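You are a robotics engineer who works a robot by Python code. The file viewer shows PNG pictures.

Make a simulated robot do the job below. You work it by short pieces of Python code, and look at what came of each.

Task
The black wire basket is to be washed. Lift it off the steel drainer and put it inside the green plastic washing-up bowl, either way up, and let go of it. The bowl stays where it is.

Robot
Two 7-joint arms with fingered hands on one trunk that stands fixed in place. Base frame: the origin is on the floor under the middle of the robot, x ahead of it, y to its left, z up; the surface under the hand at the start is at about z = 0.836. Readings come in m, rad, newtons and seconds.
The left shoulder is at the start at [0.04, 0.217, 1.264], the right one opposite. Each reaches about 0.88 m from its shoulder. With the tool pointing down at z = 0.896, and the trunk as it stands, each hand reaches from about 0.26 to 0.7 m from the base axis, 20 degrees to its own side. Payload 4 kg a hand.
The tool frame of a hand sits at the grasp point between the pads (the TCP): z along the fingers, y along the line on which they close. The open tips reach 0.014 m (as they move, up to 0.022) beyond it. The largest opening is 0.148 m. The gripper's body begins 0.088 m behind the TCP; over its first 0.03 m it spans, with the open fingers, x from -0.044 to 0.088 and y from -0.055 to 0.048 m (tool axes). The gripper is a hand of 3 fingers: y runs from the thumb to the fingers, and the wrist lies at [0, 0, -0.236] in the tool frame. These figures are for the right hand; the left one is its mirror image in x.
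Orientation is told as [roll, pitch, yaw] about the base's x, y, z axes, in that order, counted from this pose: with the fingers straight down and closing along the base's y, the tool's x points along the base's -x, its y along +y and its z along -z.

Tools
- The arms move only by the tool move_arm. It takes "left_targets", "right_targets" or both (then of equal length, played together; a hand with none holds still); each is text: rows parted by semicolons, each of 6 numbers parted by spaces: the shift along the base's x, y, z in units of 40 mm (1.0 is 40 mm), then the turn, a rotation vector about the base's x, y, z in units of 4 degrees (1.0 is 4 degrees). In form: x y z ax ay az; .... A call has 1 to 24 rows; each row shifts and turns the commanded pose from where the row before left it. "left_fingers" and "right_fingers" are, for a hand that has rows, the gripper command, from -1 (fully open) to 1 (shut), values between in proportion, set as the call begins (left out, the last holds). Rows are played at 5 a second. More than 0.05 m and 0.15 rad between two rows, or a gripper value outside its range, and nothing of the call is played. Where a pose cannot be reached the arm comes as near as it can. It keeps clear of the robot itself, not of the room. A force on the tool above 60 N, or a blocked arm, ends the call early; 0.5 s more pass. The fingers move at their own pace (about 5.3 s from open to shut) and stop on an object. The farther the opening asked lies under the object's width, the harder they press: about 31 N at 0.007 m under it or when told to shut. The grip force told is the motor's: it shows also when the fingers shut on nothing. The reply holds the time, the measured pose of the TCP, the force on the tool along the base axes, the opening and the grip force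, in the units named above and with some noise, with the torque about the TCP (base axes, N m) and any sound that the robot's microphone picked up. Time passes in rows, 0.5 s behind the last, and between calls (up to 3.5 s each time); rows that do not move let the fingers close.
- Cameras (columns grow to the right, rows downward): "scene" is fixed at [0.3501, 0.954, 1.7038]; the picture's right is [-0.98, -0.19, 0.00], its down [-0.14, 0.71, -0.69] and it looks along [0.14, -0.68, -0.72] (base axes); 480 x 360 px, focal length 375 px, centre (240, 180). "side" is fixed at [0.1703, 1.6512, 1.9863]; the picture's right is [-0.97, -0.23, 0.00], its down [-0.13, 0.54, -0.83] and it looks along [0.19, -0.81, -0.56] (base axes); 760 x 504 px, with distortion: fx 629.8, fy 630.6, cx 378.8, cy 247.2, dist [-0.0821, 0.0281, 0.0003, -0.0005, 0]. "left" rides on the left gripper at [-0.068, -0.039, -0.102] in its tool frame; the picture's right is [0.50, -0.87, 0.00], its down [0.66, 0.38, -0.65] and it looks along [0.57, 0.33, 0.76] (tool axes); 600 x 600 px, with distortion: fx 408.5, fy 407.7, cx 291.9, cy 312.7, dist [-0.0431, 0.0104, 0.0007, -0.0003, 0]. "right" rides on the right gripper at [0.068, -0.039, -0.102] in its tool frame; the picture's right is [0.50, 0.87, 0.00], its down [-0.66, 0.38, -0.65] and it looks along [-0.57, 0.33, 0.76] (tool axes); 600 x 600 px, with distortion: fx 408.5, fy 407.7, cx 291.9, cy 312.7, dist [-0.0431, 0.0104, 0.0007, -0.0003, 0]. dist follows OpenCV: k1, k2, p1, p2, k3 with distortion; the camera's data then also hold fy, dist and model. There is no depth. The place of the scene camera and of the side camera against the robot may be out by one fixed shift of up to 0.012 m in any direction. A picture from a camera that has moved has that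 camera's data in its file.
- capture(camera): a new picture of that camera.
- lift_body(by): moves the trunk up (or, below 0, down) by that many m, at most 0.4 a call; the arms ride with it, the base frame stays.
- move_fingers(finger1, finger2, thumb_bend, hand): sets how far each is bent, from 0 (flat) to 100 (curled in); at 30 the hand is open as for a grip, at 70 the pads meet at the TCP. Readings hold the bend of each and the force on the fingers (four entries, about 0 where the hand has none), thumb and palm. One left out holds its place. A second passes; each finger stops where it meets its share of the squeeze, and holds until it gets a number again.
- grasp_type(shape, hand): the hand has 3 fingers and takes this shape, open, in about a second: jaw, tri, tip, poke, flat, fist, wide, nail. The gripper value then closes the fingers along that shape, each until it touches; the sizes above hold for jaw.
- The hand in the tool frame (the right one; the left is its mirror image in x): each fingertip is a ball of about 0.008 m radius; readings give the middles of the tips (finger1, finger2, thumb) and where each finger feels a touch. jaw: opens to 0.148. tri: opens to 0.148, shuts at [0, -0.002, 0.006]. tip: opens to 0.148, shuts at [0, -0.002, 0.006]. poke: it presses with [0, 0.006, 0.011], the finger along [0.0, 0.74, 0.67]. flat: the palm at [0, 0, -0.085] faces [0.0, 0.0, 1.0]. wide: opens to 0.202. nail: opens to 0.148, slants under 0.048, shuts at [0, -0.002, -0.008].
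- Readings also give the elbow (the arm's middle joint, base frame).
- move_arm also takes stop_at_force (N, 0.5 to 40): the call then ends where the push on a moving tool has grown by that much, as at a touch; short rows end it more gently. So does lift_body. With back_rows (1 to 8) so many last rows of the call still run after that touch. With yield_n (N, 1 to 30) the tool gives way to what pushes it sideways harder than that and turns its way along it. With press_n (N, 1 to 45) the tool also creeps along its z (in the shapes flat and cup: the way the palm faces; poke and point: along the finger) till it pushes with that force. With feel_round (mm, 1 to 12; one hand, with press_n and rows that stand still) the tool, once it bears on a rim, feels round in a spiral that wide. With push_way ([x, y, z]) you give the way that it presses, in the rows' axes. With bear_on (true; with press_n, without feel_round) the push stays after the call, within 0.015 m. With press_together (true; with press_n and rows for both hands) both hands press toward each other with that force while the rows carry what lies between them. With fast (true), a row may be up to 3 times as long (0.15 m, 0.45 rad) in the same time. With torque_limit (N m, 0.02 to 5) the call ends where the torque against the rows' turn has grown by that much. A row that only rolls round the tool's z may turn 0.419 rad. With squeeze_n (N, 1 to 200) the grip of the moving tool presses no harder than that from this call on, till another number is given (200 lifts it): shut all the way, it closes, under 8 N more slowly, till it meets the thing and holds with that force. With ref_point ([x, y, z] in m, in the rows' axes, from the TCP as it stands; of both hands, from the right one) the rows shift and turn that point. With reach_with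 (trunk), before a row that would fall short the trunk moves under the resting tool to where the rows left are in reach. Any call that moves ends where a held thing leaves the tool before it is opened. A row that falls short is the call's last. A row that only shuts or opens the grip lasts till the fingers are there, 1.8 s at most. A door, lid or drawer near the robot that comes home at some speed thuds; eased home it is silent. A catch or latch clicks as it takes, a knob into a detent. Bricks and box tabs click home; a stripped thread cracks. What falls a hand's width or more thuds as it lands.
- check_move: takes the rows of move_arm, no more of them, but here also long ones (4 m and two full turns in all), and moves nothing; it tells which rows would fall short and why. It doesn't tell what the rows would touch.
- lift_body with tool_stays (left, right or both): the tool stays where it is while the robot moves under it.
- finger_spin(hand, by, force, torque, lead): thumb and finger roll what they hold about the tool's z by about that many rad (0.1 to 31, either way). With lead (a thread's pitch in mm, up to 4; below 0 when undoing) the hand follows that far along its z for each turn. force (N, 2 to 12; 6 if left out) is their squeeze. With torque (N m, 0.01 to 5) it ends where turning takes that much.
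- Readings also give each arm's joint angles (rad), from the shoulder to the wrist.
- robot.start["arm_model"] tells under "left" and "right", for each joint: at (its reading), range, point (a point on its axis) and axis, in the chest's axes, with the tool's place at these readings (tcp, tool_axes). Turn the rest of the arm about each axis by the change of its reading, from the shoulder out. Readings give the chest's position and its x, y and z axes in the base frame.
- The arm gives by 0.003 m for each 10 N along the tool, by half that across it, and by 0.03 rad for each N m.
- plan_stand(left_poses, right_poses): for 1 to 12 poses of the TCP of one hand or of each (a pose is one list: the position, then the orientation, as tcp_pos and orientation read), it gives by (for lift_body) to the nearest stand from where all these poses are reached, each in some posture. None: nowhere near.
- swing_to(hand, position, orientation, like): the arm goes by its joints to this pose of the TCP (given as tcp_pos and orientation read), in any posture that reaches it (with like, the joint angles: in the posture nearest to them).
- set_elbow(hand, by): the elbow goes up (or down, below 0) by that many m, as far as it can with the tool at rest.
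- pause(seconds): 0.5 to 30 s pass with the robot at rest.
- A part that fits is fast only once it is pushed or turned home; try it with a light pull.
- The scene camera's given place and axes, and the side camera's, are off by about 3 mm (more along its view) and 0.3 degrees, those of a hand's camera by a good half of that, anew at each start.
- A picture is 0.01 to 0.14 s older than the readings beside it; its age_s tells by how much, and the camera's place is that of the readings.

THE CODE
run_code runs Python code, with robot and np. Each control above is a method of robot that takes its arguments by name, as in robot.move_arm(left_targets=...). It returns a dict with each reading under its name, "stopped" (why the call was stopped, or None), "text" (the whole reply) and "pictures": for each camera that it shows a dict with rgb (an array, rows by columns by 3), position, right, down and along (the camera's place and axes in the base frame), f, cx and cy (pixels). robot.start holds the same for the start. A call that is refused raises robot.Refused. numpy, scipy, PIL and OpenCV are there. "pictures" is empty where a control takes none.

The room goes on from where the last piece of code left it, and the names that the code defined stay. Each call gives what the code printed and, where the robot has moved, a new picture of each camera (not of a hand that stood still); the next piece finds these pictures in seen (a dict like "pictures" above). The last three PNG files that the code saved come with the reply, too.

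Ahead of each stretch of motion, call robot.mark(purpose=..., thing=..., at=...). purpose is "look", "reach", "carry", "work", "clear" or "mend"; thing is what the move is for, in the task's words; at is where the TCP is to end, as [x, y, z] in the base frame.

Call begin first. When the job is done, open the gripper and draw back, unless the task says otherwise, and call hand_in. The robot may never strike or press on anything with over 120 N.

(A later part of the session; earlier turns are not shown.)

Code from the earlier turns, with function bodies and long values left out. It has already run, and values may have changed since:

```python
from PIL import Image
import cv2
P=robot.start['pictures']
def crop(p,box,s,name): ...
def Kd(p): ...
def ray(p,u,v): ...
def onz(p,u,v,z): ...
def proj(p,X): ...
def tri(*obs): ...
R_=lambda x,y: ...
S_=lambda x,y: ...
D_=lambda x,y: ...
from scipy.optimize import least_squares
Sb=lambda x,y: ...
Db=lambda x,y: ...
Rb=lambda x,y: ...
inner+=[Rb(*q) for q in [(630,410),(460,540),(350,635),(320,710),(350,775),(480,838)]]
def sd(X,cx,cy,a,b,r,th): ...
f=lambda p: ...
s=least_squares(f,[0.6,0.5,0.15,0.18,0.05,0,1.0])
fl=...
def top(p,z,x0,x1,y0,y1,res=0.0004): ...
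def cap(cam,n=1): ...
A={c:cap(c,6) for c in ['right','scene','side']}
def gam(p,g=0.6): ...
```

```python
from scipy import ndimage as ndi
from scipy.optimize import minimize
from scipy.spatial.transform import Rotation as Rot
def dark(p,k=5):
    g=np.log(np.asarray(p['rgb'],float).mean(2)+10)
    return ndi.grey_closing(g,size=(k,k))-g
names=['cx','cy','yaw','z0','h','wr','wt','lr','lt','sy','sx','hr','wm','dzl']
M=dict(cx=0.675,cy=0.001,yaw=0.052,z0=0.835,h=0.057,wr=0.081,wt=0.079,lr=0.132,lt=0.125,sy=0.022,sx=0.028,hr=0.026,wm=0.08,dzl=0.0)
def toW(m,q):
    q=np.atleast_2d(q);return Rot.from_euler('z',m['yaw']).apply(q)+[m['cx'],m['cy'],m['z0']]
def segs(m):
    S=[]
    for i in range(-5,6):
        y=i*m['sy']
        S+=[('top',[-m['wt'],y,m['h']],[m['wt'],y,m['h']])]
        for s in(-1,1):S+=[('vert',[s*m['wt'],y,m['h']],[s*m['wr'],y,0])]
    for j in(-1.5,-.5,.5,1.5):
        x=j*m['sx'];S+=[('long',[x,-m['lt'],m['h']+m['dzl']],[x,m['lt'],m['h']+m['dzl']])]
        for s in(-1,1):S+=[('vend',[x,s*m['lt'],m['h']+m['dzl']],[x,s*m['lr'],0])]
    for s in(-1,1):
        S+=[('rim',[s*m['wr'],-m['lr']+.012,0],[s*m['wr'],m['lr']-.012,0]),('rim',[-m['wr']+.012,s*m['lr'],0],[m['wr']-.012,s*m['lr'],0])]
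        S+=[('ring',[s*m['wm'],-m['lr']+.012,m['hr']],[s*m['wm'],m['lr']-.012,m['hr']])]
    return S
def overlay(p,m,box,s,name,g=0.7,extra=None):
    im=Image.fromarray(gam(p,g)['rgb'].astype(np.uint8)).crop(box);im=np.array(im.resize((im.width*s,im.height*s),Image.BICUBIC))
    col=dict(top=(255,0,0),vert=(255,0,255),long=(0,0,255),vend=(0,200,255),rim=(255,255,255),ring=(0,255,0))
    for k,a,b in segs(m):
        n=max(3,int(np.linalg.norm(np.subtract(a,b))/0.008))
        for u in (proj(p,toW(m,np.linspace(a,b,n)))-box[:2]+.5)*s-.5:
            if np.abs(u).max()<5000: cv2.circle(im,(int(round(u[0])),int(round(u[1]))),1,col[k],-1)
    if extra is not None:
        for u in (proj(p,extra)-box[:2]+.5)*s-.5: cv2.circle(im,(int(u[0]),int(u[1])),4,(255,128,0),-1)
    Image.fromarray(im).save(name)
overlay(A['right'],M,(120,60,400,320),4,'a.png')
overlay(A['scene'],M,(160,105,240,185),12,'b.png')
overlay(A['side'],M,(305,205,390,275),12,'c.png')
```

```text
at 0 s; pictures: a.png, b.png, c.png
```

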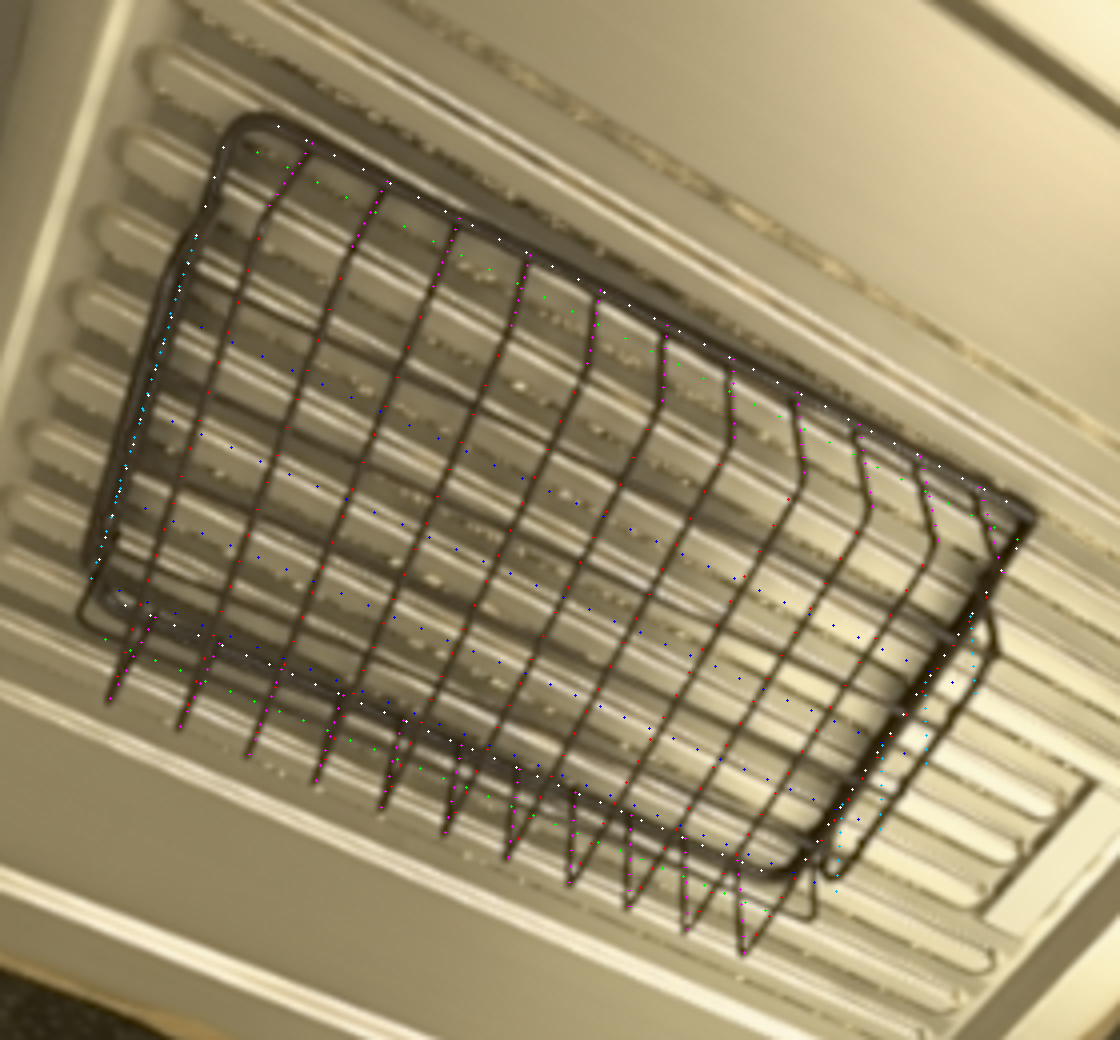

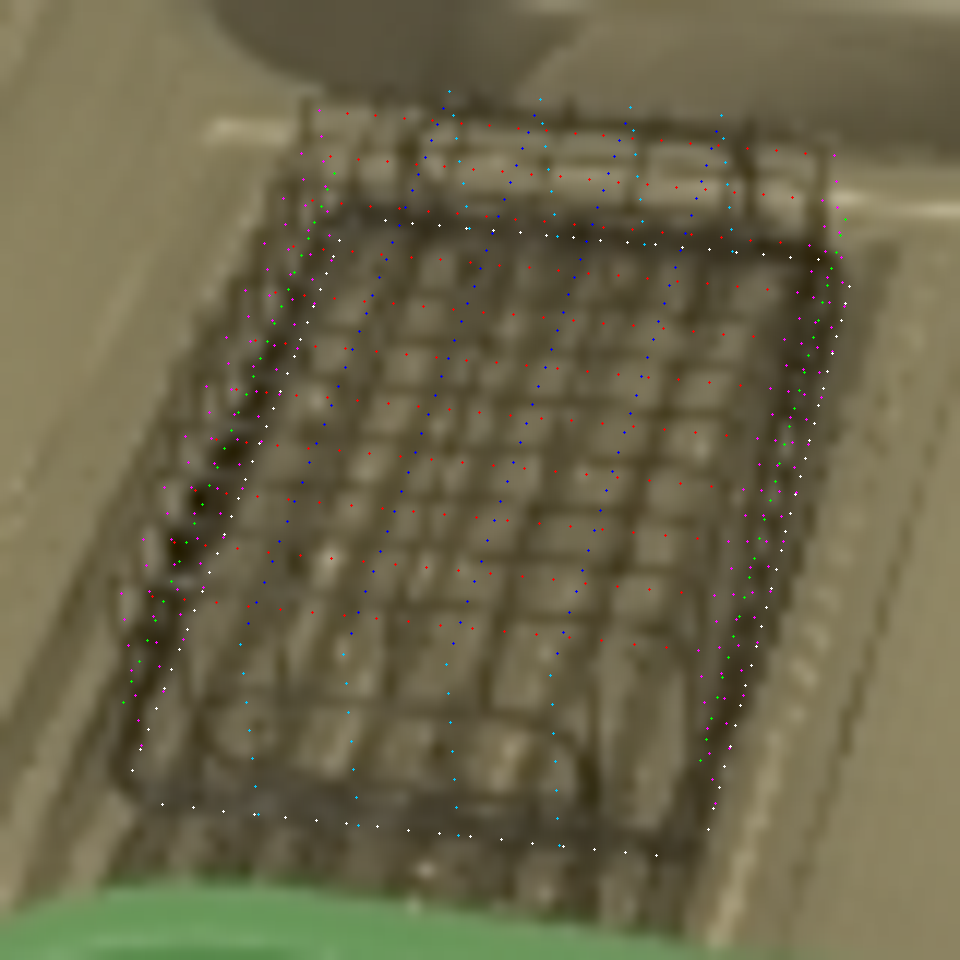

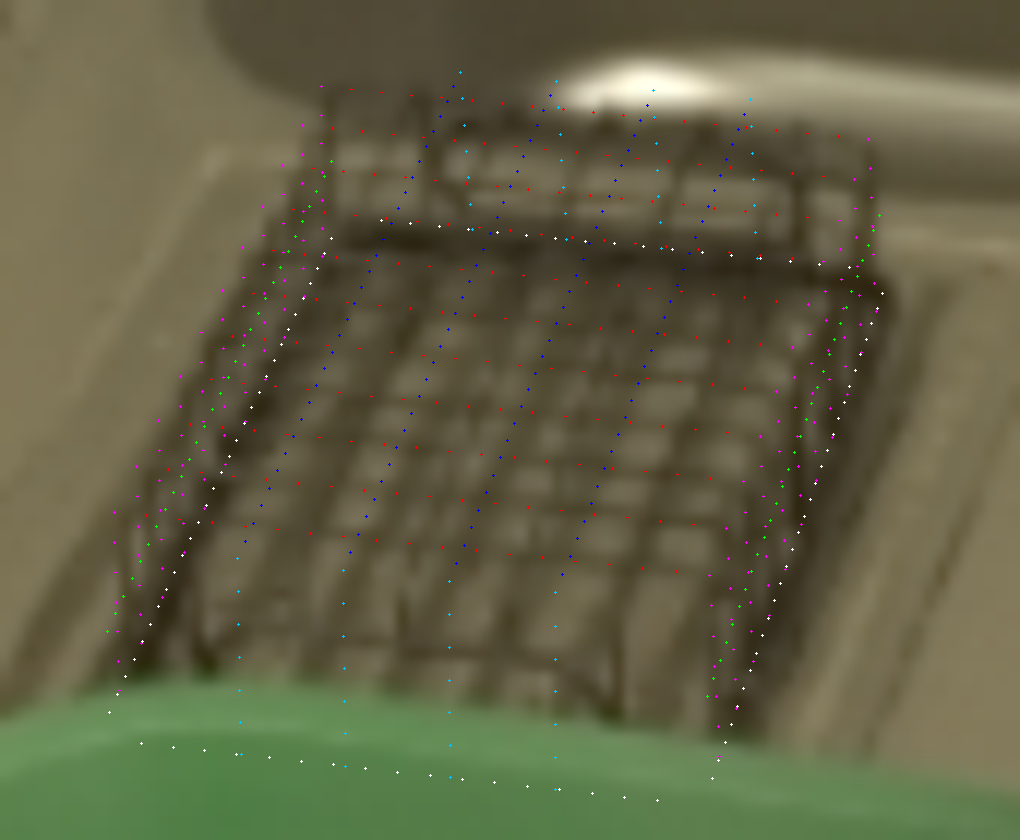

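```python
def segs(m):
    S=[]
    for i in range(-5,6):
        y=i*m['sy']
        S+=[('top',[-m['wt'],y,m['h']],[m['wt'],y,m['h']])]
        for s in(-1,1):S+=[('vert',[s*m['wt'],y,m['h']],[s*m['wr'],y,0])]
    for j in range(-2,3):
        x=j*m['sx'];S+=[('long',[x,-m['lt'],m['h']+m['dzl']],[x,m['lt'],m['h']+m['dzl']])]
        for s in(-1,1):S+=[('vend',[x,s*m['lt'],m['h']+m['dzl']],[x,s*m['lr'],0])]
    for s in(-1,1):
        S+=[('rim',[s*m['wr'],-m['lr']+.015,0],[s*m['wr'],m['lr']-.015,0]),('rim',[-m['wr']+.015,s*m['lr'],0],[m['wr']-.015,s*m['lr'],0])]
    return S
def pts(m):
    N=dict(top=60,vert=20,long=100,vend=15,rim=80)
    return toW(m,np.vstack([np.linspace(a,b,N[k]) for k,a,b in segs(m)]))
def score(m,p,D):
    uv=proj(p,pts(m));return ndi.map_coordinates(D,[uv[:,1],uv[:,0]],order=1).mean()
def fit(m,keys,views):
    def mk(x):
        q=dict(m)
        for k,v in zip(keys,x):q[k]=m[k]+v*(0.01 if k=='yaw' else 0.0002 if k in('sx','sy') else 0.001)
        return q
    r=minimize(lambda x:-100*sum(score(mk(x),p,D) for p,D in views),np.zeros(len(keys)),method='BFGS',options=dict(eps=0.02,maxiter=80))
    return mk(r.x),r.fun
M['sx']=0.0283;M['dzl']=-0.002
DR=ndi.gaussian_filter(dark(A['right'],7),0.8)
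M,fv=fit(M,['cx','cy','yaw','h','wr','wt','lr','lt','sy','sx','dzl'],[(A['right'],DR)])
print({k:round(v,4) for k,v in M.items()},fv)
overlay(A['right'],M,(120,60,400,320),4,'a.png')
# cupboard lower front edge
def plane(p,a,b):
    o,r1=ray(p,*a);_,r2=ray(p,*b);n=np.cross(r1,r2);n/=np.linalg.norm(n);return n,n@o
n1,d1=plane(P['scene'],(0,105),(112,0));n2,d2=plane(P['side'],(0,415),(308,90))
print(n1,n2)
for y in(0,0.5,0.8):print('cupboard edge x,z',np.linalg.solve([n1[[0,2]],n2[[0,2]]],[d1-n1[1]*y,d2-n2[1]*y]))
R0=np.diag([-1.,1,-1])
def Rof(o):return Rot.from_euler('xyz',o).as_matrix()@R0
def Rg(tilt,yaw):return (Rot.from_euler('z',yaw)*Rot.from_euler('y',-np.radians(tilt))*Rot.from_euler('z',-np.pi/2)).as_matrix()@R0
def rows(poses):
    out=[]
    for (p0,Ra),(p1,Rb_) in zip(poses[:-1],poses[1:]):
        out.append(' '.join('%.4f'%v for v in np.r_[(np.array(p1)-p0)/0.04,np.degrees(Rot.from_matrix(Rb_@Ra.T).as_rotvec())/4]))
    return '; '.join(out)
def line(p0,Ra,p1,Rb_,n,ease=True):
    rv=Rot.from_matrix(Rb_@Ra.T).as_rotvec();t=np.linspace(0,1,n+1)
    if ease:t=3*t**2-2*t**3
    return [(np.array(p0)+s*(np.array(p1)-p0),Rot.from_rotvec(s*rv).as_matrix()@Ra) for s in t]
st=robot.start
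pL,RL=np.array(st['left_tcp_pos']),Rof(st['left_orientation'])
pR,RR=np.array(st['right_tcp_pos']),Rof(st['right_orientation'])
for y in (0.012,0.034):
  for tilt in (10,12,14,16,18,20):
    Rt=Rg(tilt,M['yaw']);g=np.array([0.661,y,0.895]);h=g-0.08*Rt[:,2]
    L=line(pL,RL,h,Rt,18)+line(h,Rt,g,Rt,4)[1:];Rr=line(pR,RR,[0.43,-0.28,1.16],RR,18);Rr+=[Rr[-1]]*4
    r=robot.check_move(left_targets=rows(L),right_targets=rows(Rr))
    o=Rot.from_matrix(Rt@R0).as_euler('xyz')
    print(y,tilt,r['text'][:400],robot.plan_stand(left_poses=[list(map(float,np.r_[g,o]))])['text'])
```

```text
{'cx': np.float64(0.6743), 'cy': np.float64(0.0001), 'yaw': np.float64(0.052), 'z0': 0.835, 'h': np.float64(0.0625), 'wr': np.float64(0.0816), 'wt': np.float64(0.0764), 'lr': np.float64(0.1315), 'lt': np.float64(0.123), 'sy': np.float64(0.0218), 'sx': np.float64(0.0276), 'hr': 0.026, 'wm': 0.08, 'dzl': np.float64(-0.0006)} -62.421300012497895
[-0.5993 -0.0139 -0.8004] [-0.7172  0.0019 -0.6968]
cupboard edge x,z [0.6219 1.5169]
cupboard edge x,z [0.6578 1.4813]
cupboard edge x,z [0.6794 1.46  ]
0.012 10 left hand would fall short: row 10, 11, 12, 13, 14, 15, 16, 17, 19, 20, 21, 22 (row 10: joint 1, 2 at its end (1 is at the shoulder); short by 0.017 m and 0.052 rad; another posture of the arm reaches the last pose; with reach_with the robot looks for a place from which the rows are in reach)
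left fingertips at the last pose, as now bent (base frame): [[0.705, -0.059, 0.899], [0.698, 0.083, 0.898] by: None
0.012 12 left hand would fall short: row 10, 11, 12, 13, 14, 15, 16, 17, 19, 20, 21, 22 (row 10: joint 1, 2 at its end (1 is at the shoulder); short by 0.016 m and 0.035 rad; another posture of the arm reaches the last pose; with reach_with the robot looks for a place from which the rows are in reach)
left fingertips at the last pose, as now bent (base frame): [[0.705, -0.059, 0.899], [0.697, 0.083, 0.899] by: None
0.012 14 left hand would fall short: row 10, 11, 12, 13, 14, 15, 16, 17, 19, 20, 21, 22 (row 10: joint 1, 2 at its end (1 is at the shoulder); short by 0.016 m and 0.052 rad; another posture of the arm reaches the last pose; with reach_with the robot looks for a place from which the rows are in reach)
left fingertips at the last pose, as now bent (base frame): [[0.705, -0.059, 0.901], [0.697, 0.083, 0.901] by: None
0.012 16 left hand would fall short: row 10, 11, 12, 13, 14, 15, 16, 17, 19, 20, 21, 22 (row 10: joint 1, 2 at its end (1 is at the shoulder); short by 0.016 m and 0.052 rad; another posture of the arm reaches the last pose; with reach_with the robot looks for a place from which the rows are in reach)
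left fingertips at the last pose, as now bent (base frame): [[0.705, -0.059, 0.902], [0.697, 0.083, 0.902] by: 0.0
0.012 18 left hand would fall short: row 10, 11, 12, 13, 14, 15, 16, 17, 19, 20, 21, 22 (row 10: joint 1, 2 at its end (1 is at the shoulder); short by 0.015 m and 0.035 rad; another posture of the arm reaches the last pose; with reach_with the robot looks for a place from which the rows are in reach)
left fingertips at the last pose, as now bent (base frame): [[0.705, -0.059, 0.904], [0.697, 0.083, 0.903] by: 0.0
0.012 20 left hand would fall short: row 10, 11, 12, 13, 14, 15, 16, 17, 19, 20, 21, 22 (row 10: joint 1, 2 at its end (1 is at the shoulder); short by 0.015 m and 0.035 rad; another posture of the arm reaches the last pose; with reach_with the robot looks for a place from which the rows are in reach)
left fingertips at the last pose, as now bent (base frame): [[0.704, -0.059, 0.905], [0.697, 0.083, 0.905] by: 0.0
0.034 10 left hand would fall short: row 10, 11, 12, 13, 14, 15, 16, 17, 19, 20, 21, 22 (row 10: joint 1, 2 at its end (1 is at the shoulder); short by 0.005 m and 0.017 rad; another posture of the arm reaches the last pose; with reach_with the robot looks for a place from which the rows are in reach)
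left fingertips at the last pose, as now bent (base frame): [[0.705, -0.037, 0.899], [0.698, 0.105, 0.898] by: -0.2
0.034 12 left hand would fall short: row 10, 11, 12, 13, 14, 15, 16, 17, 19, 20, 21, 22 (row 10: joint 1, 2 at its end (1 is at the shoulder); short by 0.004 m and 0.0 rad; another posture of the arm reaches the last pose; with reach_with the robot looks for a place from which the rows are in reach)
left fingertips at the last pose, as now bent (base frame): [[0.705, -0.036, 0.899], [0.697, 0.105, 0.899],  by: -0.2
0.034 14 left hand would fall short: row 11, 12, 13, 14, 15, 16, 17, 19, 20, 21, 22 (row 11: joint 1, 2 at its end (1 is at the shoulder); short by 0.044 m and 0.122 rad; another posture of the arm reaches the last pose; with reach_with the robot looks for a place from which the rows are in reach)
left fingertips at the last pose, as now bent (base frame): [[0.705, -0.037, 0.901], [0.697, 0.105, 0.901], [0 by: -0.2
0.034 16 left hand would fall short: row 11, 12, 13, 14, 15, 16, 17, 19, 20, 21, 22 (row 11: joint 1, 2 at its end (1 is at the shoulder); short by 0.044 m and 0.122 rad; another posture of the arm reaches the last pose; with reach_with the robot looks for a place from which the rows are in reach)
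left fingertips at the last pose, as now bent (base frame): [[0.705, -0.037, 0.902], [0.697, 0.105, 0.902], [0 by: 0.0
0.034 18 left hand would fall short: row 11, 12, 13, 14, 15, 16, 17, 19, 20, 21, 22 (row 11: joint 1, 2 at its end (1 is at the shoulder); short by 0.043 m and 0.122 rad; another posture of the arm reaches the last pose; with reach_with the robot looks for a place from which the rows are in reach)
left fingertips at the last pose, as now bent (base frame): [[0.705, -0.037, 0.904], [0.697, 0.105, 0.903], [0 by: 0.0
0.034 20 left hand would fall short: row 11, 12, 13, 14, 15, 16, 17, 19, 20, 21, 22 (row 11: joint 1, 2 at its end (1 is at the shoulder); short by 0.043 m and 0.122 rad; another posture of the arm reaches the last pose; with reach_with the robot looks for a place from which the rows are in reach)
left fingertips at the last pose, as now bent (base frame): [[0.704, -0.037, 0.905], [0.697, 0.105, 0.905], [0 by: 0.0
at 0 s; pictures: scene, side, a.png
```

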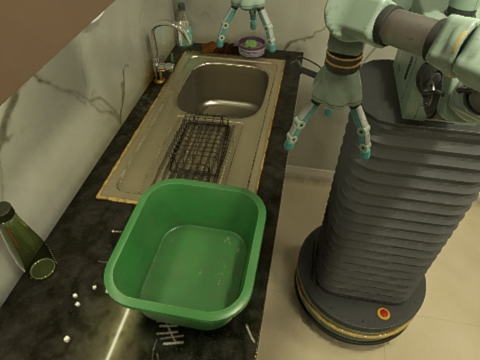

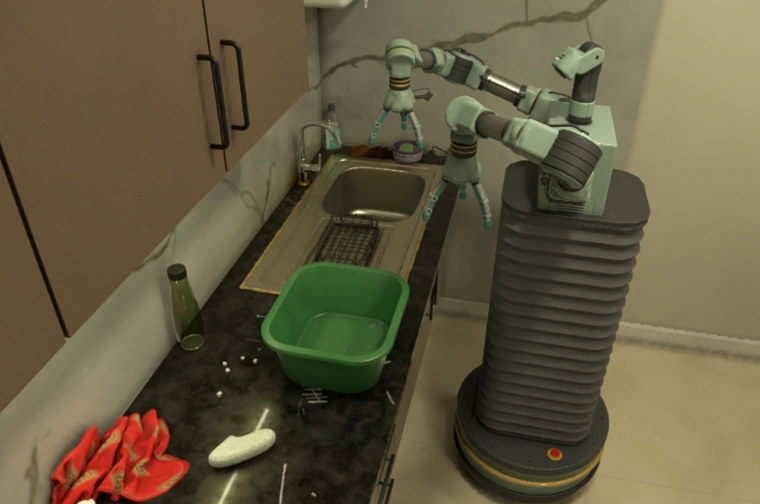

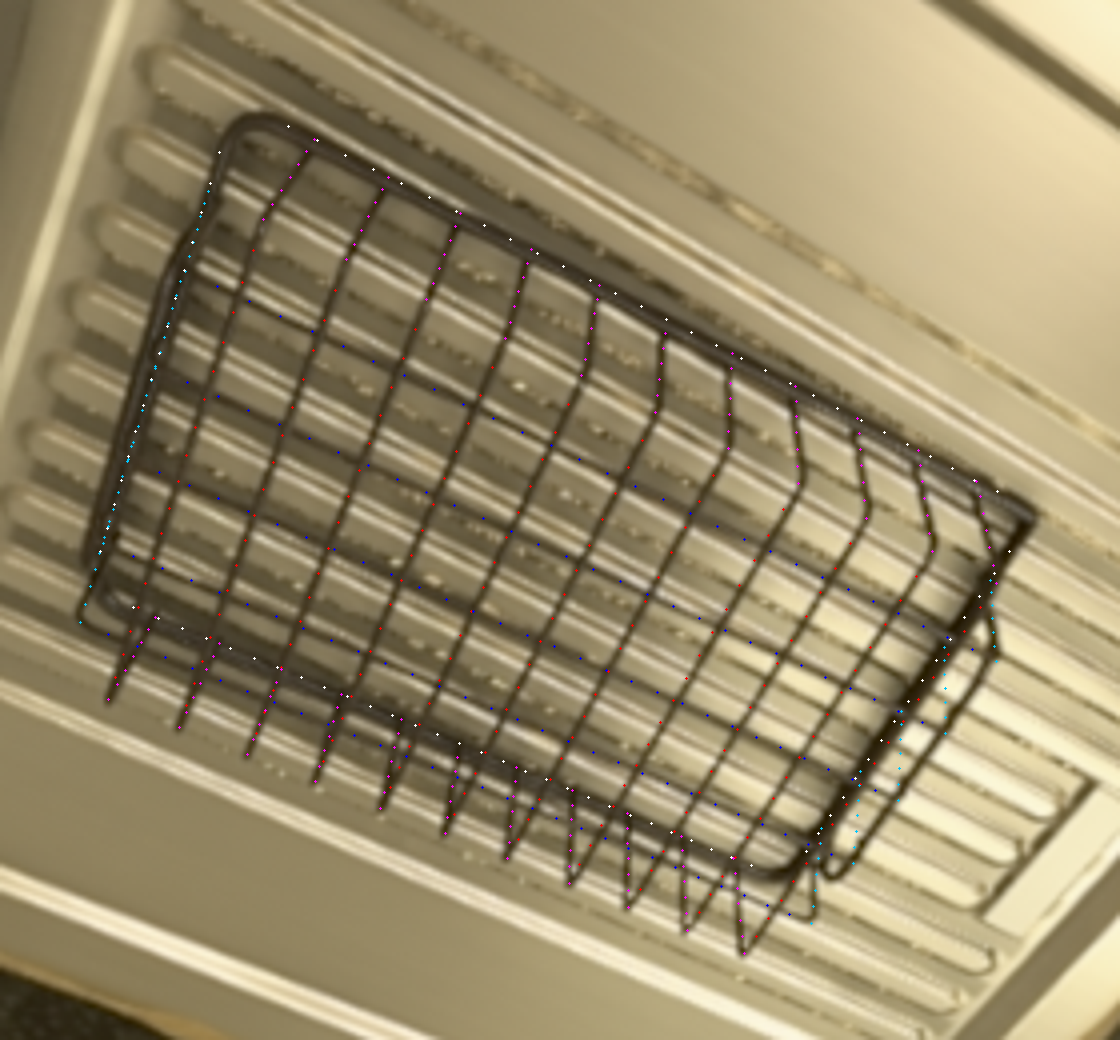

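```python
AM=st['arm_model'];chest=np.array(st['chest position']);CA=np.array(st['chest axes']).T
def fk(q,side='left',chest=chest):
    m=AM[side];R=np.eye(3);t=np.zeros(3);J=[]
    for i in range(7):
        p=np.array(m['point'][i]);a=np.array(m['axis'][i]);a=a/np.linalg.norm(a)
        J.append(R@p+t)
        Ri=Rot.from_rotvec(a*(q[i]-m['at'][i])).as_matrix()
        t=t+R@(p-Ri@p);R=R@Ri
    return CA@(R@np.array(m['tcp'])+t)+chest,CA@R@np.array(m['tool_axes']).T,np.array(J)@CA.T+chest
q0=np.array(st['left_joint angles']);print(fk(q0))
lim=np.array(AM['left']['range'])
def ik(p,R,qi,w=0.003,fix=None):
    def f(q):
        a,b,J=fk(q);return np.r_[a-p,0.3*Rot.from_matrix(b@R.T).as_rotvec(),w*(q-qi),[] if fix is None else [q[fix[0]]-fix[1]]]
    s=least_squares(f,np.clip(qi,lim[:,0]+.01,lim[:,1]-.01),bounds=(lim[:,0],lim[:,1]));return s.x,np.linalg.norm(s.fun[:6])
for q4 in (0.04,0.2,0.4,0.6,0.8,1.0):
    q=q0.copy();q[3]=q4;J=fk(q)[2];print(q4,np.linalg.norm(J[5]-J[1]))
Rt=Rg(15,M['yaw']);g=np.array([0.660,0.011,0.90]);h=g-0.07*Rt[:,2]
rng=np.random.default_rng(0);sol=[]
for q3 in np.arange(-1.5,2.6,0.35):
    seenq=[]
    for k in range(14):
        q,e=ik(h,Rt,rng.uniform(lim[:,0],lim[:,1]),w=0.0002,fix=(2,q3))
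        if e<1e-3 and not any(np.abs(q-s).max()<0.1 for s in seenq):
            seenq.append(q)
            if q[3]>0.4: print(np.round(q,2),'elbow',np.round(fk(q)[2][3],2),'d',np.round(np.abs(q-q0).max(),2),round(np.linalg.norm(q-q0),2))
```

```text
(array([0.2888, 0.3439, 1.2292]), array([[-1.    , -0.0003,  0.0012],
       [-0.0003,  1.    , -0.0004],
       [-0.0012, -0.0004, -1.    ]]), array([[0.0402, 0.1468, 1.2649],
       [0.0402, 0.2169, 1.2649],
       [0.0406, 0.3089, 1.3244],
       [0.0696, 0.5174, 1.4725],
       [0.1515, 0.4728, 1.4827],
       [0.2885, 0.3439, 1.4648],
       [0.2885, 0.3439, 1.4098]]))
0.04 0.644045573931474
0.2 0.6458168501301129
0.4 0.6423284512612771
0.6 0.6325413838560084
0.8 0.6165590785659232
1.0 0.5945512504295432
[ 1.41  0.09 -1.5   1.08  1.69 -1.69  1.57] elbow [0.4  0.22 1.21] d 3.47 6.46
[ 1.41  0.09 -1.5   1.08 -2.48  1.69 -2.6 ] elbow [0.4  0.22 1.21] d 2.05 3.7
[ 1.25  0.05 -1.15  1.08  1.51 -1.95  1.58] elbow [0.39 0.21 1.16] d 3.73 6.4
[ 1.1  -0.04 -0.8   1.08  1.3  -2.17  1.53] elbow [0.37 0.18 1.12] d 3.95 6.35
[ 1.   -0.19 -0.45  1.08  2.46  2.3   2.85] elbow [0.35 0.14 1.09] d 4.22 6.47
[ 1.   -0.19 -0.45  1.08  1.   -2.3   1.39] elbow [0.35 0.14 1.09] d 4.08 6.23
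[ 0.95 -0.36 -0.1   1.08  0.6  -2.29  1.14] elbow [0.33 0.08 1.09] d 4.06 5.98
[ 0.95 -0.36 -0.1   1.08  2.08  2.28  2.62] elbow [0.33 0.08 1.09] d 3.99 6.12
at 0 s; pictures: none, as the robot has not moved
```

```python
Rp=Rg(15,0.012)
keys=dict(hover=(h,Rt),grasp=(g,Rt),lift=(np.array([0.63,0.05,1.09]),Rt),over=(np.array([0.546,0.492,1.09]),Rp),down=(np.array([0.546,0.492,0.905]),Rp))
for q3 in(-2.3,-2.0,-1.7,-1.4):
    print('q3',q3)
    q=np.array([1.41,0.09,q3,1.08,-2.2,1.69,-2.6])
    for k,(p,R) in keys.items():
        q,e=ik(p,R,q,w=0.0002,fix=(2,q3));print('  ',k,np.round(q,2),round(e,4),np.round(fk(q)[2][3],2))
for q3 in (-2.0,-1.7):
    qh,e=ik(h,Rt,np.array([1.41,0.09,q3,1.08,-2.2,1.69,-2.6]),w=0.0002,fix=(2,q3))
    for s in np.linspace(0,1,11):
        p,R,J=fk(q0+s*(qh-q0));d=p-pL;u=(h-pL)/np.linalg.norm(h-pL)
        print(round(s,1),np.round(p,3),np.round(R[:,2],2),'wrist',np.round(J[5],2),'elbow',np.round(J[3],2),'off',round(np.linalg.norm(d-u*(d@u)),3))
```

```text
q3 -2.3
   hover [ 1.77 -0.03 -2.3   1.08 -1.54  1.08 -2.36] 0.0 [0.4  0.18 1.32]
   grasp [ 1.58 -0.08 -2.3   0.84 -1.55  1.05 -2.46] 0.0 [0.4  0.16 1.25]
   lift [ 2.04  0.09 -2.3   1.26 -1.42  1.18 -2.46] 0.0 [0.38 0.23 1.41]
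   over [ 2.17  1.12 -2.3   1.61 -1.88  1.32 -3.  ] 0.0344 [0.2  0.53 1.35]
   down [ 1.72  1.04 -2.3   1.4  -1.72  0.87 -3.  ] 0.0055 [0.24 0.52 1.28]
q3 -2.0
   hover [ 1.64  0.05 -2.    1.08 -1.91  1.31 -2.39] 0.0 [0.41 0.21 1.28]
   grasp [ 1.49 -0.02 -2.    0.84 -1.91  1.23 -2.49] 0.0 [0.4  0.18 1.22]
   lift [ 1.9   0.18 -2.    1.26 -1.79  1.43 -2.47] 0.0 [0.39 0.25 1.37]
   over [ 1.97  1.18 -2.    1.64 -2.05  1.46 -3.  ] 0.0426 [0.2  0.54 1.32]
   down [ 1.55  1.1  -2.    1.42 -1.92  1.02 -3.  ] 0.0102 [0.23 0.53 1.25]
q3 -1.7
   hover [ 1.5   0.09 -1.7   1.08 -2.25  1.54 -2.5 ] 0.0 [0.41 0.22 1.24]
   grasp [ 1.38  0.01 -1.7   0.84 -2.25  1.41 -2.57] 0.0 [0.4  0.19 1.19]
   lift [ 1.74  0.22 -1.7   1.26 -2.13  1.69 -2.56] 0.0 [0.4  0.27 1.32]
   over [ 1.75  1.22 -1.7   1.68 -2.19  1.57 -3.  ] 0.0524 [0.19 0.55 1.29]
   down [ 1.35  1.13 -1.7   1.46 -2.1   1.15 -3.  ] 0.0177 [0.22 0.54 1.22]
q3 -1.4
   hover [ 1.36  0.09 -1.4   1.08 -2.6   1.77 -2.66] 0.0 [0.4  0.22 1.19]
   grasp [ 1.27  0.01 -1.4   0.84 -2.58  1.58 -2.7 ] 0.0 [0.39 0.19 1.16]
   lift [ 1.58  0.22 -1.4   1.26 -2.49  1.97 -2.73] 0.0 [0.4  0.27 1.27]
   over [ 1.51  1.24 -1.4   1.73 -2.3   1.65 -3.  ] 0.0635 [0.19 0.55 1.26]
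   down [ 1.14  1.15 -1.4   1.51 -2.26  1.25 -3.  ] 0.0277 [0.2  0.54 1.2 ]
0.0 [0.289 0.344 1.229] [ 0. -0. -1.] wrist [0.29 0.34 1.46] elbow [0.07 0.52 1.47] off 0.005
0.1 [0.318 0.381 1.204] [ 0.09 -0.21 -0.97] wrist [0.3  0.43 1.43] elbow [0.05 0.56 1.4 ] off 0.047
0.2 [0.35  0.4   1.159] [ 0.16 -0.39 -0.91] wrist [0.31 0.49 1.37] elbow [0.05 0.58 1.33] off 0.097
0.3 [0.388 0.392 1.103] [ 0.17 -0.53 -0.83] wrist [0.35 0.52 1.3 ] elbow [0.08 0.58 1.25] off 0.135
0.4 [0.431 0.352 1.045] [ 0.14 -0.63 -0.77] wrist [0.4  0.5  1.23] elbow [0.13 0.57 1.19] off 0.152
0.5 [0.472 0.286 0.996] [ 0.07 -0.67 -0.74] wrist [0.45 0.44 1.17] elbow [0.19 0.53 1.15] off 0.147
0.6 [0.505 0.207 0.96 ] [-0.01 -0.66 -0.75] wrist [0.51 0.36 1.14] elbow [0.26 0.48 1.14] off 0.126
0.7 [0.531 0.131 0.937] [-0.07 -0.57 -0.82] wrist [0.55 0.27 1.13] elbow [0.32 0.42 1.15] off 0.105
0.8 [0.556 0.071 0.925] [-0.07 -0.41 -0.91] wrist [0.57 0.17 1.14] elbow [0.37 0.36 1.18] off 0.088
0.9 [0.592 0.033 0.931] [ 0.04 -0.21 -0.98] wrist [0.58 0.08 1.16] elbow [0.4  0.28 1.23] off 0.059
1.0 [0.642 0.01  0.968] [ 0.26  0.01 -0.97] wrist [0.58 0.01 1.2 ] elbow [0.41 0.21 1.28] off 0.0
0.0 [0.289 0.344 1.229] [ 0. -0. -1.] wrist [0.29 0.34 1.46] elbow [0.07 0.52 1.47] off 0.005
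0.1 [0.32  0.385 1.207] [ 0.1  -0.18 -0.98] wrist [0.3  0.43 1.44] elbow [0.05 0.56 1.4 ] off 0.051
0.2 [0.352 0.412 1.166] [ 0.17 -0.33 -0.93] wrist [0.31 0.49 1.38] elbow [0.05 0.58 1.33] off 0.104
0.3 [0.389 0.414 1.11 ] [ 0.2  -0.45 -0.87] wrist [0.34 0.52 1.32] elbow [0.08 0.58 1.26] off 0.148
0.4 [0.432 0.386 1.051] [ 0.18 -0.53 -0.83] wrist [0.39 0.51 1.25] elbow [0.12 0.57 1.2 ] off 0.173
0.5 [0.475 0.33  0.999] [ 0.12 -0.58 -0.8 ] wrist [0.45 0.47 1.19] elbow [0.18 0.54 1.15] off 0.176
0.6 [0.514 0.257 0.96 ] [ 0.05 -0.58 -0.82] wrist [0.5  0.39 1.15] elbow [0.24 0.49 1.13] off 0.158
0.7 [0.546 0.179 0.937] [-0.   -0.51 -0.86] wrist [0.55 0.3  1.14] elbow [0.3  0.43 1.13] off 0.128
0.8 [0.574 0.109 0.928] [-0.01 -0.37 -0.93] wrist [0.58 0.2  1.15] elbow [0.35 0.37 1.15] off 0.093
0.9 [0.604 0.053 0.936] [ 0.08 -0.19 -0.98] wrist [0.59 0.1  1.17] elbow [0.39 0.29 1.19] off 0.055
1.0 [0.642 0.01  0.968] [ 0.26  0.01 -0.97] wrist [0.58 0.01 1.2 ] elbow [0.41 0.22 1.24] off 0.0
at 0 s; pictures: none, as the robot has not moved
```

```python
def Rg(tilt,yaw):return (Rot.from_euler('z',yaw)*Rot.from_euler('y',-np.radians(tilt))*Rot.from_euler('z',np.pi/6)).as_matrix()@R0
Rt=Rg(15,M['yaw']);Rp=Rg(15,0.012)
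print('tips',np.array(st['left_fingertips'])@Rt.T)
keys=dict(hover=(h,Rt),grasp=(g,Rt),lift=(np.array([0.63,0.05,1.09]),Rt),over=(np.array([0.546,0.492,1.09]),Rp),down=(np.array([0.546,0.492,0.905]),Rp))
for q3 in(-2.0,-1.7):
    q=np.array([1.41,0.09,q3,1.08,-2.2,1.69,-.4])
    for k,(p,R) in keys.items():
        q,e=ik(p,R,q,w=0.0002,fix=(2,q3));print('  ',k,np.round(q,2),round(e,4),np.round(fk(q)[2][3],2))
sw=np.array([0.61,0.04,1.13])
for q3 in (-2.0,-1.7,-1.4):
    qh,e=ik(sw,Rt,np.array([1.41,0.09,q3,1.08,-2.2,1.69,-.4]),w=0.0002,fix=(2,q3));print(qh,e)
    for s in np.linspace(0,1,11):
        p,R,J=fk(q0+s*(qh-q0));d=p-pL;u=(sw-pL)/np.linalg.norm(sw-pL)
        print(round(s,1),np.round(p,3),np.round(R[:,2],2),'low',round((np.array(st['left_fingertips'])@R.T+p)[:,2].min()-.008,3),'wrist',np.round(J[5],2),'elbow',np.round(J[3],2),'off',round(np.linalg.norm(d-u*(d@u)),3))
print('end wall',onz(P['scene'],300,53,0.834),onz(P['side'],450,153,0.834))
Rr=line(pR,RR,[0.45,-0.28,1.17],RR,9)
print(robot.check_move(right_targets=rows(Rr))['text'])
```

```text
tips [[ 0.037   0.0729  0.0049]
 [-0.0773 -0.004  -0.0264]
 [ 0.0443 -0.0689  0.005 ]]
   hover [ 1.64  0.05 -2.    1.08 -1.91  1.31 -0.3 ] 0.0 [0.41 0.21 1.28]
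   grasp [ 1.49 -0.02 -2.    0.84 -1.91  1.23 -0.39] 0.0 [0.4  0.18 1.22]
   lift [ 1.9   0.18 -2.    1.26 -1.79  1.43 -0.38] 0.0 [0.39 0.25 1.37]
   over [ 1.97  1.14 -2.    1.45 -1.92  1.52 -1.2 ] 0.0 [0.21 0.54 1.32]
   down [ 1.55  1.09 -2.    1.37 -1.85  1.03 -1.  ] 0.0 [0.23 0.53 1.25]
   hover [ 1.5   0.09 -1.7   1.08 -2.25  1.54 -0.4 ] 0.0 [0.41 0.22 1.24]
   grasp [ 1.38  0.01 -1.7   0.84 -2.25  1.41 -0.48] 0.0 [0.4  0.19 1.19]
   lift [ 1.74  0.22 -1.7   1.26 -2.13  1.69 -0.47] 0.0 [0.4  0.27 1.32]
   over [ 1.78  1.16 -1.7   1.45 -2.08  1.66 -1.25] 0.0 [0.21 0.54 1.3 ]
   down [ 1.36  1.11 -1.7   1.37 -2.    1.17 -1.05] 0.0 [0.22 0.53 1.22]
[ 1.9878  0.1759 -2.      1.3188 -1.7405  1.4707 -0.3553] 1.5221183024273688e-07
0.0 [0.289 0.344 1.229] [ 0. -0. -1.] low 1.215 wrist [0.29 0.34 1.46] elbow [0.07 0.52 1.47] off 0.005
0.1 [0.308 0.374 1.212] [ 0.09 -0.21 -0.97] low 1.187 wrist [0.29 0.42 1.44] elbow [0.04 0.55 1.41] off 0.035
0.2 [0.335 0.386 1.181] [ 0.15 -0.39 -0.91] low 1.148 wrist [0.3  0.48 1.39] elbow [0.04 0.58 1.33] off 0.073
0.3 [0.371 0.373 1.145] [ 0.17 -0.55 -0.82] low 1.098 wrist [0.33 0.5  1.34] elbow [0.07 0.58 1.27] off 0.103
0.4 [0.414 0.333 1.113] [ 0.14 -0.65 -0.74] low 1.055 wrist [0.38 0.49 1.29] elbow [0.12 0.57 1.22] off 0.117
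0.5 [0.457 0.271 1.091] [ 0.07 -0.7  -0.71] low 1.027 wrist [0.44 0.44 1.26] elbow [0.19 0.54 1.19] off 0.113
0.6 [0.492 0.199 1.08 ] [-0.01 -0.69 -0.72] low 1.015 wrist [0.49 0.36 1.25] elbow [0.26 0.5  1.19] off 0.096
0.7 [0.518 0.131 1.076] [-0.06 -0.6  -0.79] low 1.017 wrist [0.53 0.27 1.26] elbow [0.32 0.45 1.22] off 0.08
0.8 [0.541 0.078 1.079] [-0.05 -0.45 -0.89] low 1.031 wrist [0.55 0.18 1.29] elbow [0.36 0.39 1.27] off 0.07
0.9 [0.57  0.047 1.092] [ 0.06 -0.23 -0.97] low 1.064 wrist [0.56 0.1  1.32] elbow [0.38 0.32 1.34] off 0.049
1.0 [0.61 0.04 1.13] [ 0.26  0.01 -0.97] low 1.096 wrist [0.55 0.04 1.36] elbow [0.38 0.25 1.4 ] off 0.0
[ 1.8237  0.2221 -1.7     1.3188 -2.0918  1.7497 -0.4397] 8.815973024180082e-08
0.0 [0.289 0.344 1.229] [ 0. -0. -1.] low 1.215 wrist [0.29 0.34 1.46] elbow [0.07 0.52 1.47] off 0.005
0.1 [0.309 0.379 1.215] [ 0.09 -0.17 -0.98] low 1.19 wrist [0.29 0.42 1.45] elbow [0.04 0.55 1.41] off 0.038
0.2 [0.335 0.398 1.185] [ 0.16 -0.33 -0.93] low 1.157 wrist [0.3  0.48 1.4 ] elbow [0.04 0.58 1.34] off 0.078
0.3 [0.369 0.395 1.149] [ 0.19 -0.46 -0.87] low 1.108 wrist [0.33 0.5  1.35] elbow [0.07 0.58 1.27] off 0.113
0.4 [0.411 0.365 1.113] [ 0.17 -0.56 -0.81] low 1.063 wrist [0.37 0.5  1.3 ] elbow [0.12 0.57 1.22] off 0.135
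0.5 [0.456 0.314 1.087] [ 0.12 -0.61 -0.78] low 1.031 wrist [0.43 0.46 1.27] elbow [0.18 0.55 1.19] off 0.139
0.6 [0.496 0.248 1.074] [ 0.05 -0.61 -0.79] low 1.016 wrist [0.48 0.39 1.26] elbow [0.24 0.51 1.18] off 0.125
0.7 [0.529 0.179 1.071] [ 0.   -0.54 -0.84] low 1.018 wrist [0.53 0.31 1.27] elbow [0.31 0.46 1.2 ] off 0.1
0.8 [0.556 0.117 1.078] [ 0.01 -0.4  -0.91] low 1.035 wrist [0.55 0.21 1.29] elbow [0.36 0.4  1.24] off 0.072
0.9 [0.581 0.07  1.096] [ 0.09 -0.21 -0.97] low 1.07 wrist [0.56 0.12 1.33] elbow [0.39 0.34 1.29] off 0.042
1.0 [0.61 0.04 1.13] [ 0.26  0.01 -0.97] low 1.096 wrist [0.55 0.04 1.36] elbow [0.39 0.27 1.35] off 0.0
[ 1.6551  0.2187 -1.4     1.3187 -2.4663  2.0483 -0.6083] 1.277792750549455e-07
0.0 [0.289 0.344 1.229] [ 0. -0. -1.] low 1.215 wrist [0.29 0.34 1.46] elbow [0.07 0.52 1.47] off 0.005
0.1 [0.311 0.384 1.217] [ 0.1  -0.14 -0.98] low 1.192 wrist [0.29 0.42 1.45] elbow [0.05 0.55 1.41] off 0.041
0.2 [0.336 0.409 1.188] [ 0.17 -0.27 -0.95] low 1.159 wrist [0.3  0.47 1.41] elbow [0.05 0.58 1.34] off 0.085
0.3 [0.368 0.414 1.151] [ 0.2  -0.38 -0.9 ] low 1.118 wrist [0.32 0.5  1.36] elbow [0.07 0.58 1.27] off 0.124
0.4 [0.409 0.393 1.113] [ 0.19 -0.47 -0.86] low 1.071 wrist [0.36 0.5  1.32] elbow [0.11 0.57 1.22] off 0.152
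0.5 [0.454 0.35  1.083] [ 0.15 -0.52 -0.84] low 1.035 wrist [0.42 0.47 1.28] elbow [0.17 0.55 1.18] off 0.163
0.6 [0.498 0.289 1.066] [ 0.1  -0.52 -0.85] low 1.016 wrist [0.48 0.41 1.27] elbow [0.23 0.51 1.17] off 0.154
0.7 [0.536 0.22  1.064] [ 0.05 -0.47 -0.88] low 1.016 wrist [0.52 0.33 1.27] elbow [0.3  0.46 1.17] off 0.129
0.8 [0.566 0.151 1.073] [ 0.05 -0.35 -0.93] low 1.035 wrist [0.55 0.23 1.29] elbow [0.35 0.4  1.2 ] off 0.093
0.9 [0.59  0.09  1.095] [ 0.12 -0.19 -0.98] low 1.072 wrist [0.56 0.13 1.32] elbow [0.39 0.34 1.25] off 0.05
1.0 [0.61 0.04 1.13] [ 0.26  0.01 -0.97] low 1.096 wrist [0.55 0.04 1.36] elbow [0.4  0.27 1.3 ] off 0.0
end wall [ 0.3958 -0.756   0.834 ] [ 0.4461 -0.7816  0.834 ]
every row is in reach
right fingertips at the last pose, as now bent (base frame): [[0.377, -0.241, 1.166], [0.519, -0.242, 1.166], [0.448, -0.365, 1.166]]
at 0 s; pictures: scene, side
```

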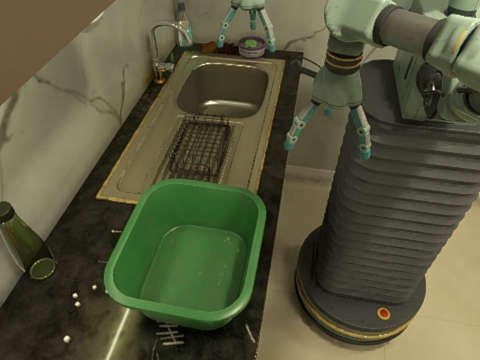

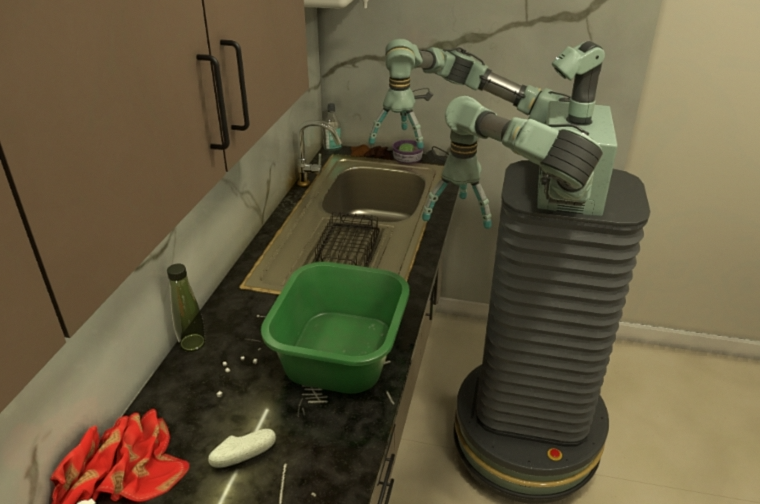

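```python
robot.mark(purpose='clear',thing='room for the left hand over the black wire basket',at=[0.45,-0.28,1.17])
r=robot.move_arm(right_targets=rows(Rr));print(r['text'])
```

```text
time: 3.0
left_tcp_pos: [0.2935, 0.3442, 1.2256]
left_orientation: [-0.002, 0.002, -0.001]
left_wrist_force: [0.4, 0.3, 0.1]
left_ft_torque: [0.02, 0.04, -0.03]
left_opening: 0.1478
left_finger_force: 0.1
left_shape: jaw
left_bend: [30.0, 30.0, 30.0]
left_finger forces: [0.1, 0.1, 0.1, 0.1, 0.0, 0.0]
left_fingertips: [[-0.0706, 0.0411, 0.0058], [0.0707, 0.0408, 0.0055], [0.0004, -0.0819, 0.0057]]
left_joint angles: [-0.009, 2.145, 0.386, 2.239, -1.454, 1.777, -1.37]
left_elbow: [0.0704, 0.5136, 1.4695]
right_tcp_pos: [0.4471, -0.285, 1.17]
right_orientation: [0.0, 0.002, 0.001]
right_wrist_force: [0.2, 0.4, 0.2]
right_ft_torque: [0.0, 0.0, 0.01]
right_opening: 0.148
right_finger_force: 0.0
right_shape: jaw
right_bend: [30.0, 30.0, 30.0]
right_finger forces: [0.0, 0.0, 0.0, 0.0, 0.0, 0.0]
right_fingertips: [[0.0708, 0.0415, 0.0057], [-0.0707, 0.0413, 0.0057], [0.0007, -0.0816, 0.0064]]
right_joint angles: [1.803, 0.93, -1.417, 1.881, -2.197, 2.342, 1.696]
right_elbow: [0.2744, -0.4917, 1.3243]
right joints allow a turn about the tool's z of: [1.571, -4.887]
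trunk travel left (down, up): [-0.434, 0.072]
chest position: [0.0039, 0.0016, 1.2628]
chest axes: [[1.0, 0.0, -0.0033], [0.0, 1.0, -0.0002], [0.0033, 0.0002, 1.0]]
at 3 s; pictures: scene, right, side
```

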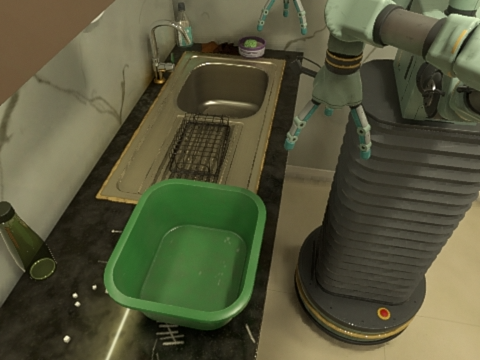

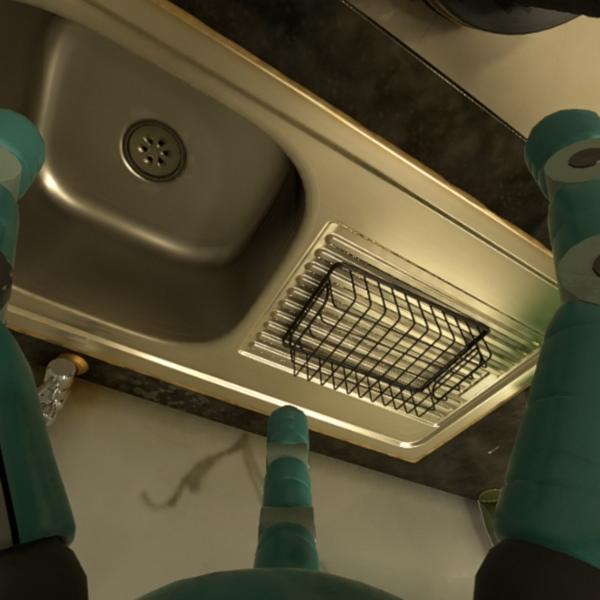

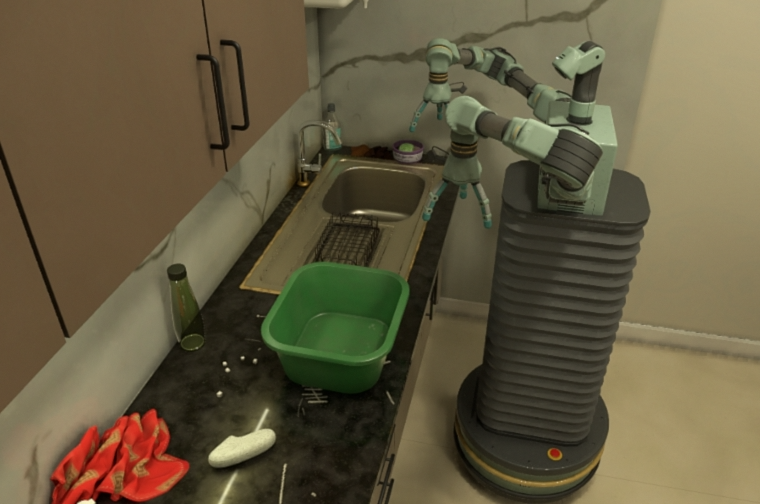

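```python
R2=cap('right',4);DR2=ndi.gaussian_filter(dark(R2,7),0.8)
allk=['cx','cy','yaw','z0','h','wr','wt','lr','lt','sy','sx','dzl']
best=[]
for dz in (-0.006,-0.003,0,0.003,0.006):
    m=dict(M);c=A['right']['position'];k=(c[2]-M['z0']-dz)/(c[2]-M['z0'])
    m['cx']=c[0]+k*(M['cx']-c[0]);m['cy']=c[1]+k*(M['cy']-c[1]);m['z0']=M['z0']+dz
    for n in['h','wr','wt','lr','lt','sy','sx']:m[n]=M[n]*k
    m,fv=fit(m,allk,[(A['right'],DR),(R2,DR2)]);best.append((fv,m));print({k:float(round(v,4)) for k,v in m.items()},fv)
M=min(best,key=lambda t:t[0])[1]
overlay(R2,M,(270,245,510,430),5,'a.png')
sw=np.array([0.585,0.05,1.155])
qh,e=ik(sw,Rt,np.array([1.41,0.09,-1.85,1.08,-2.2,1.69,-.4]),w=0.0002,fix=(2,-1.85));print(qh,e)
for s in np.linspace(0,1,11):
    p,R,J=fk(q0+s*(qh-q0))
    print(round(s,1),np.round(p,3),'low',round((np.array(st['left_fingertips'])@R.T+p)[:,2].min()-.008,3),'cam',p+R@[-0.085,-0.05,-0.11],'wrist',np.round(J[5],2))
```

```text
right [0. 0. 0.] [0. 0. 0.]
{'cx': 0.6711, 'cy': -0.0009, 'yaw': 0.0521, 'z0': 0.8432, 'h': 0.06, 'wr': 0.0803, 'wt': 0.0758, 'lr': 0.1288, 'lt': 0.1214, 'sy': 0.0215, 'sx': 0.0273, 'hr': 0.026, 'wm': 0.08, 'dzl': -0.0019} -130.29320714924702
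{'cx': 0.6711, 'cy': -0.0009, 'yaw': 0.0522, 'z0': 0.8431, 'h': 0.06, 'wr': 0.0803, 'wt': 0.0758, 'lr': 0.1288, 'lt': 0.1215, 'sy': 0.0215, 'sx': 0.0273, 'hr': 0.026, 'wm': 0.08, 'dzl': -0.002} -130.29329639322413
{'cx': 0.6711, 'cy': -0.0009, 'yaw': 0.0521, 'z0': 0.8432, 'h': 0.06, 'wr': 0.0803, 'wt': 0.0758, 'lr': 0.1288, 'lt': 0.1215, 'sy': 0.0215, 'sx': 0.0273, 'hr': 0.026, 'wm': 0.08, 'dzl': -0.002} -130.29291277700108
{'cx': 0.6711, 'cy': -0.0009, 'yaw': 0.0521, 'z0': 0.8431, 'h': 0.06, 'wr': 0.0803, 'wt': 0.0758, 'lr': 0.1288, 'lt': 0.1215, 'sy': 0.0215, 'sx': 0.0273, 'hr': 0.026, 'wm': 0.08, 'dzl': -0.0019} -130.2925609361727
{'cx': 0.6711, 'cy': -0.0009, 'yaw': 0.0522, 'z0': 0.8432, 'h': 0.06, 'wr': 0.0803, 'wt': 0.0758, 'lr': 0.1288, 'lt': 0.1214, 'sy': 0.0215, 'sx': 0.0273, 'hr': 0.026, 'wm': 0.08, 'dzl': -0.0019} -130.29348637656483
[ 1.9771  0.2587 -1.85    1.4402 -1.8907  1.631  -0.3411] 1.553687002162884e-07
0.0 [0.289 0.344 1.229] low 1.215 cam [0.3737 0.2939 1.3393] wrist [0.29 0.34 1.46]
0.1 [0.306 0.375 1.214] low 1.19 cam [0.3898 0.3689 1.3354] wrist [0.28 0.42 1.44]
0.2 [0.329 0.388 1.187] low 1.157 cam [0.4089 0.4212 1.3064] wrist [0.29 0.47 1.4 ]
0.3 [0.362 0.378 1.154] low 1.112 cam [0.4398 0.4402 1.2634] wrist [0.32 0.49 1.35]
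0.4 [0.402 0.343 1.126] low 1.073 cam [0.4828 0.4224 1.2212] wrist [0.37 0.48 1.31]
0.5 [0.444 0.289 1.107] low 1.049 cam [0.5309 0.3727 1.1919] wrist [0.42 0.44 1.29]
0.6 [0.479 0.223 1.1  ] low 1.04 cam [0.5747 0.3016 1.1806] wrist [0.47 0.37 1.28]
0.7 [0.507 0.157 1.101] low 1.046 cam [0.6078 0.2233 1.1861] wrist [0.51 0.29 1.29]
0.8 [0.53  0.102 1.108] low 1.064 cam [0.6294 0.1509 1.2054] wrist [0.53 0.2  1.32]
0.9 [0.554 0.066 1.123] low 1.096 cam [0.643  0.0931 1.2376] wrist [0.53 0.12 1.35]
1.0 [0.585 0.05  1.155] low 1.121 cam [0.6517 0.0527 1.2868] wrist [0.52 0.05 1.38]
at 3 s; pictures: a.png
```

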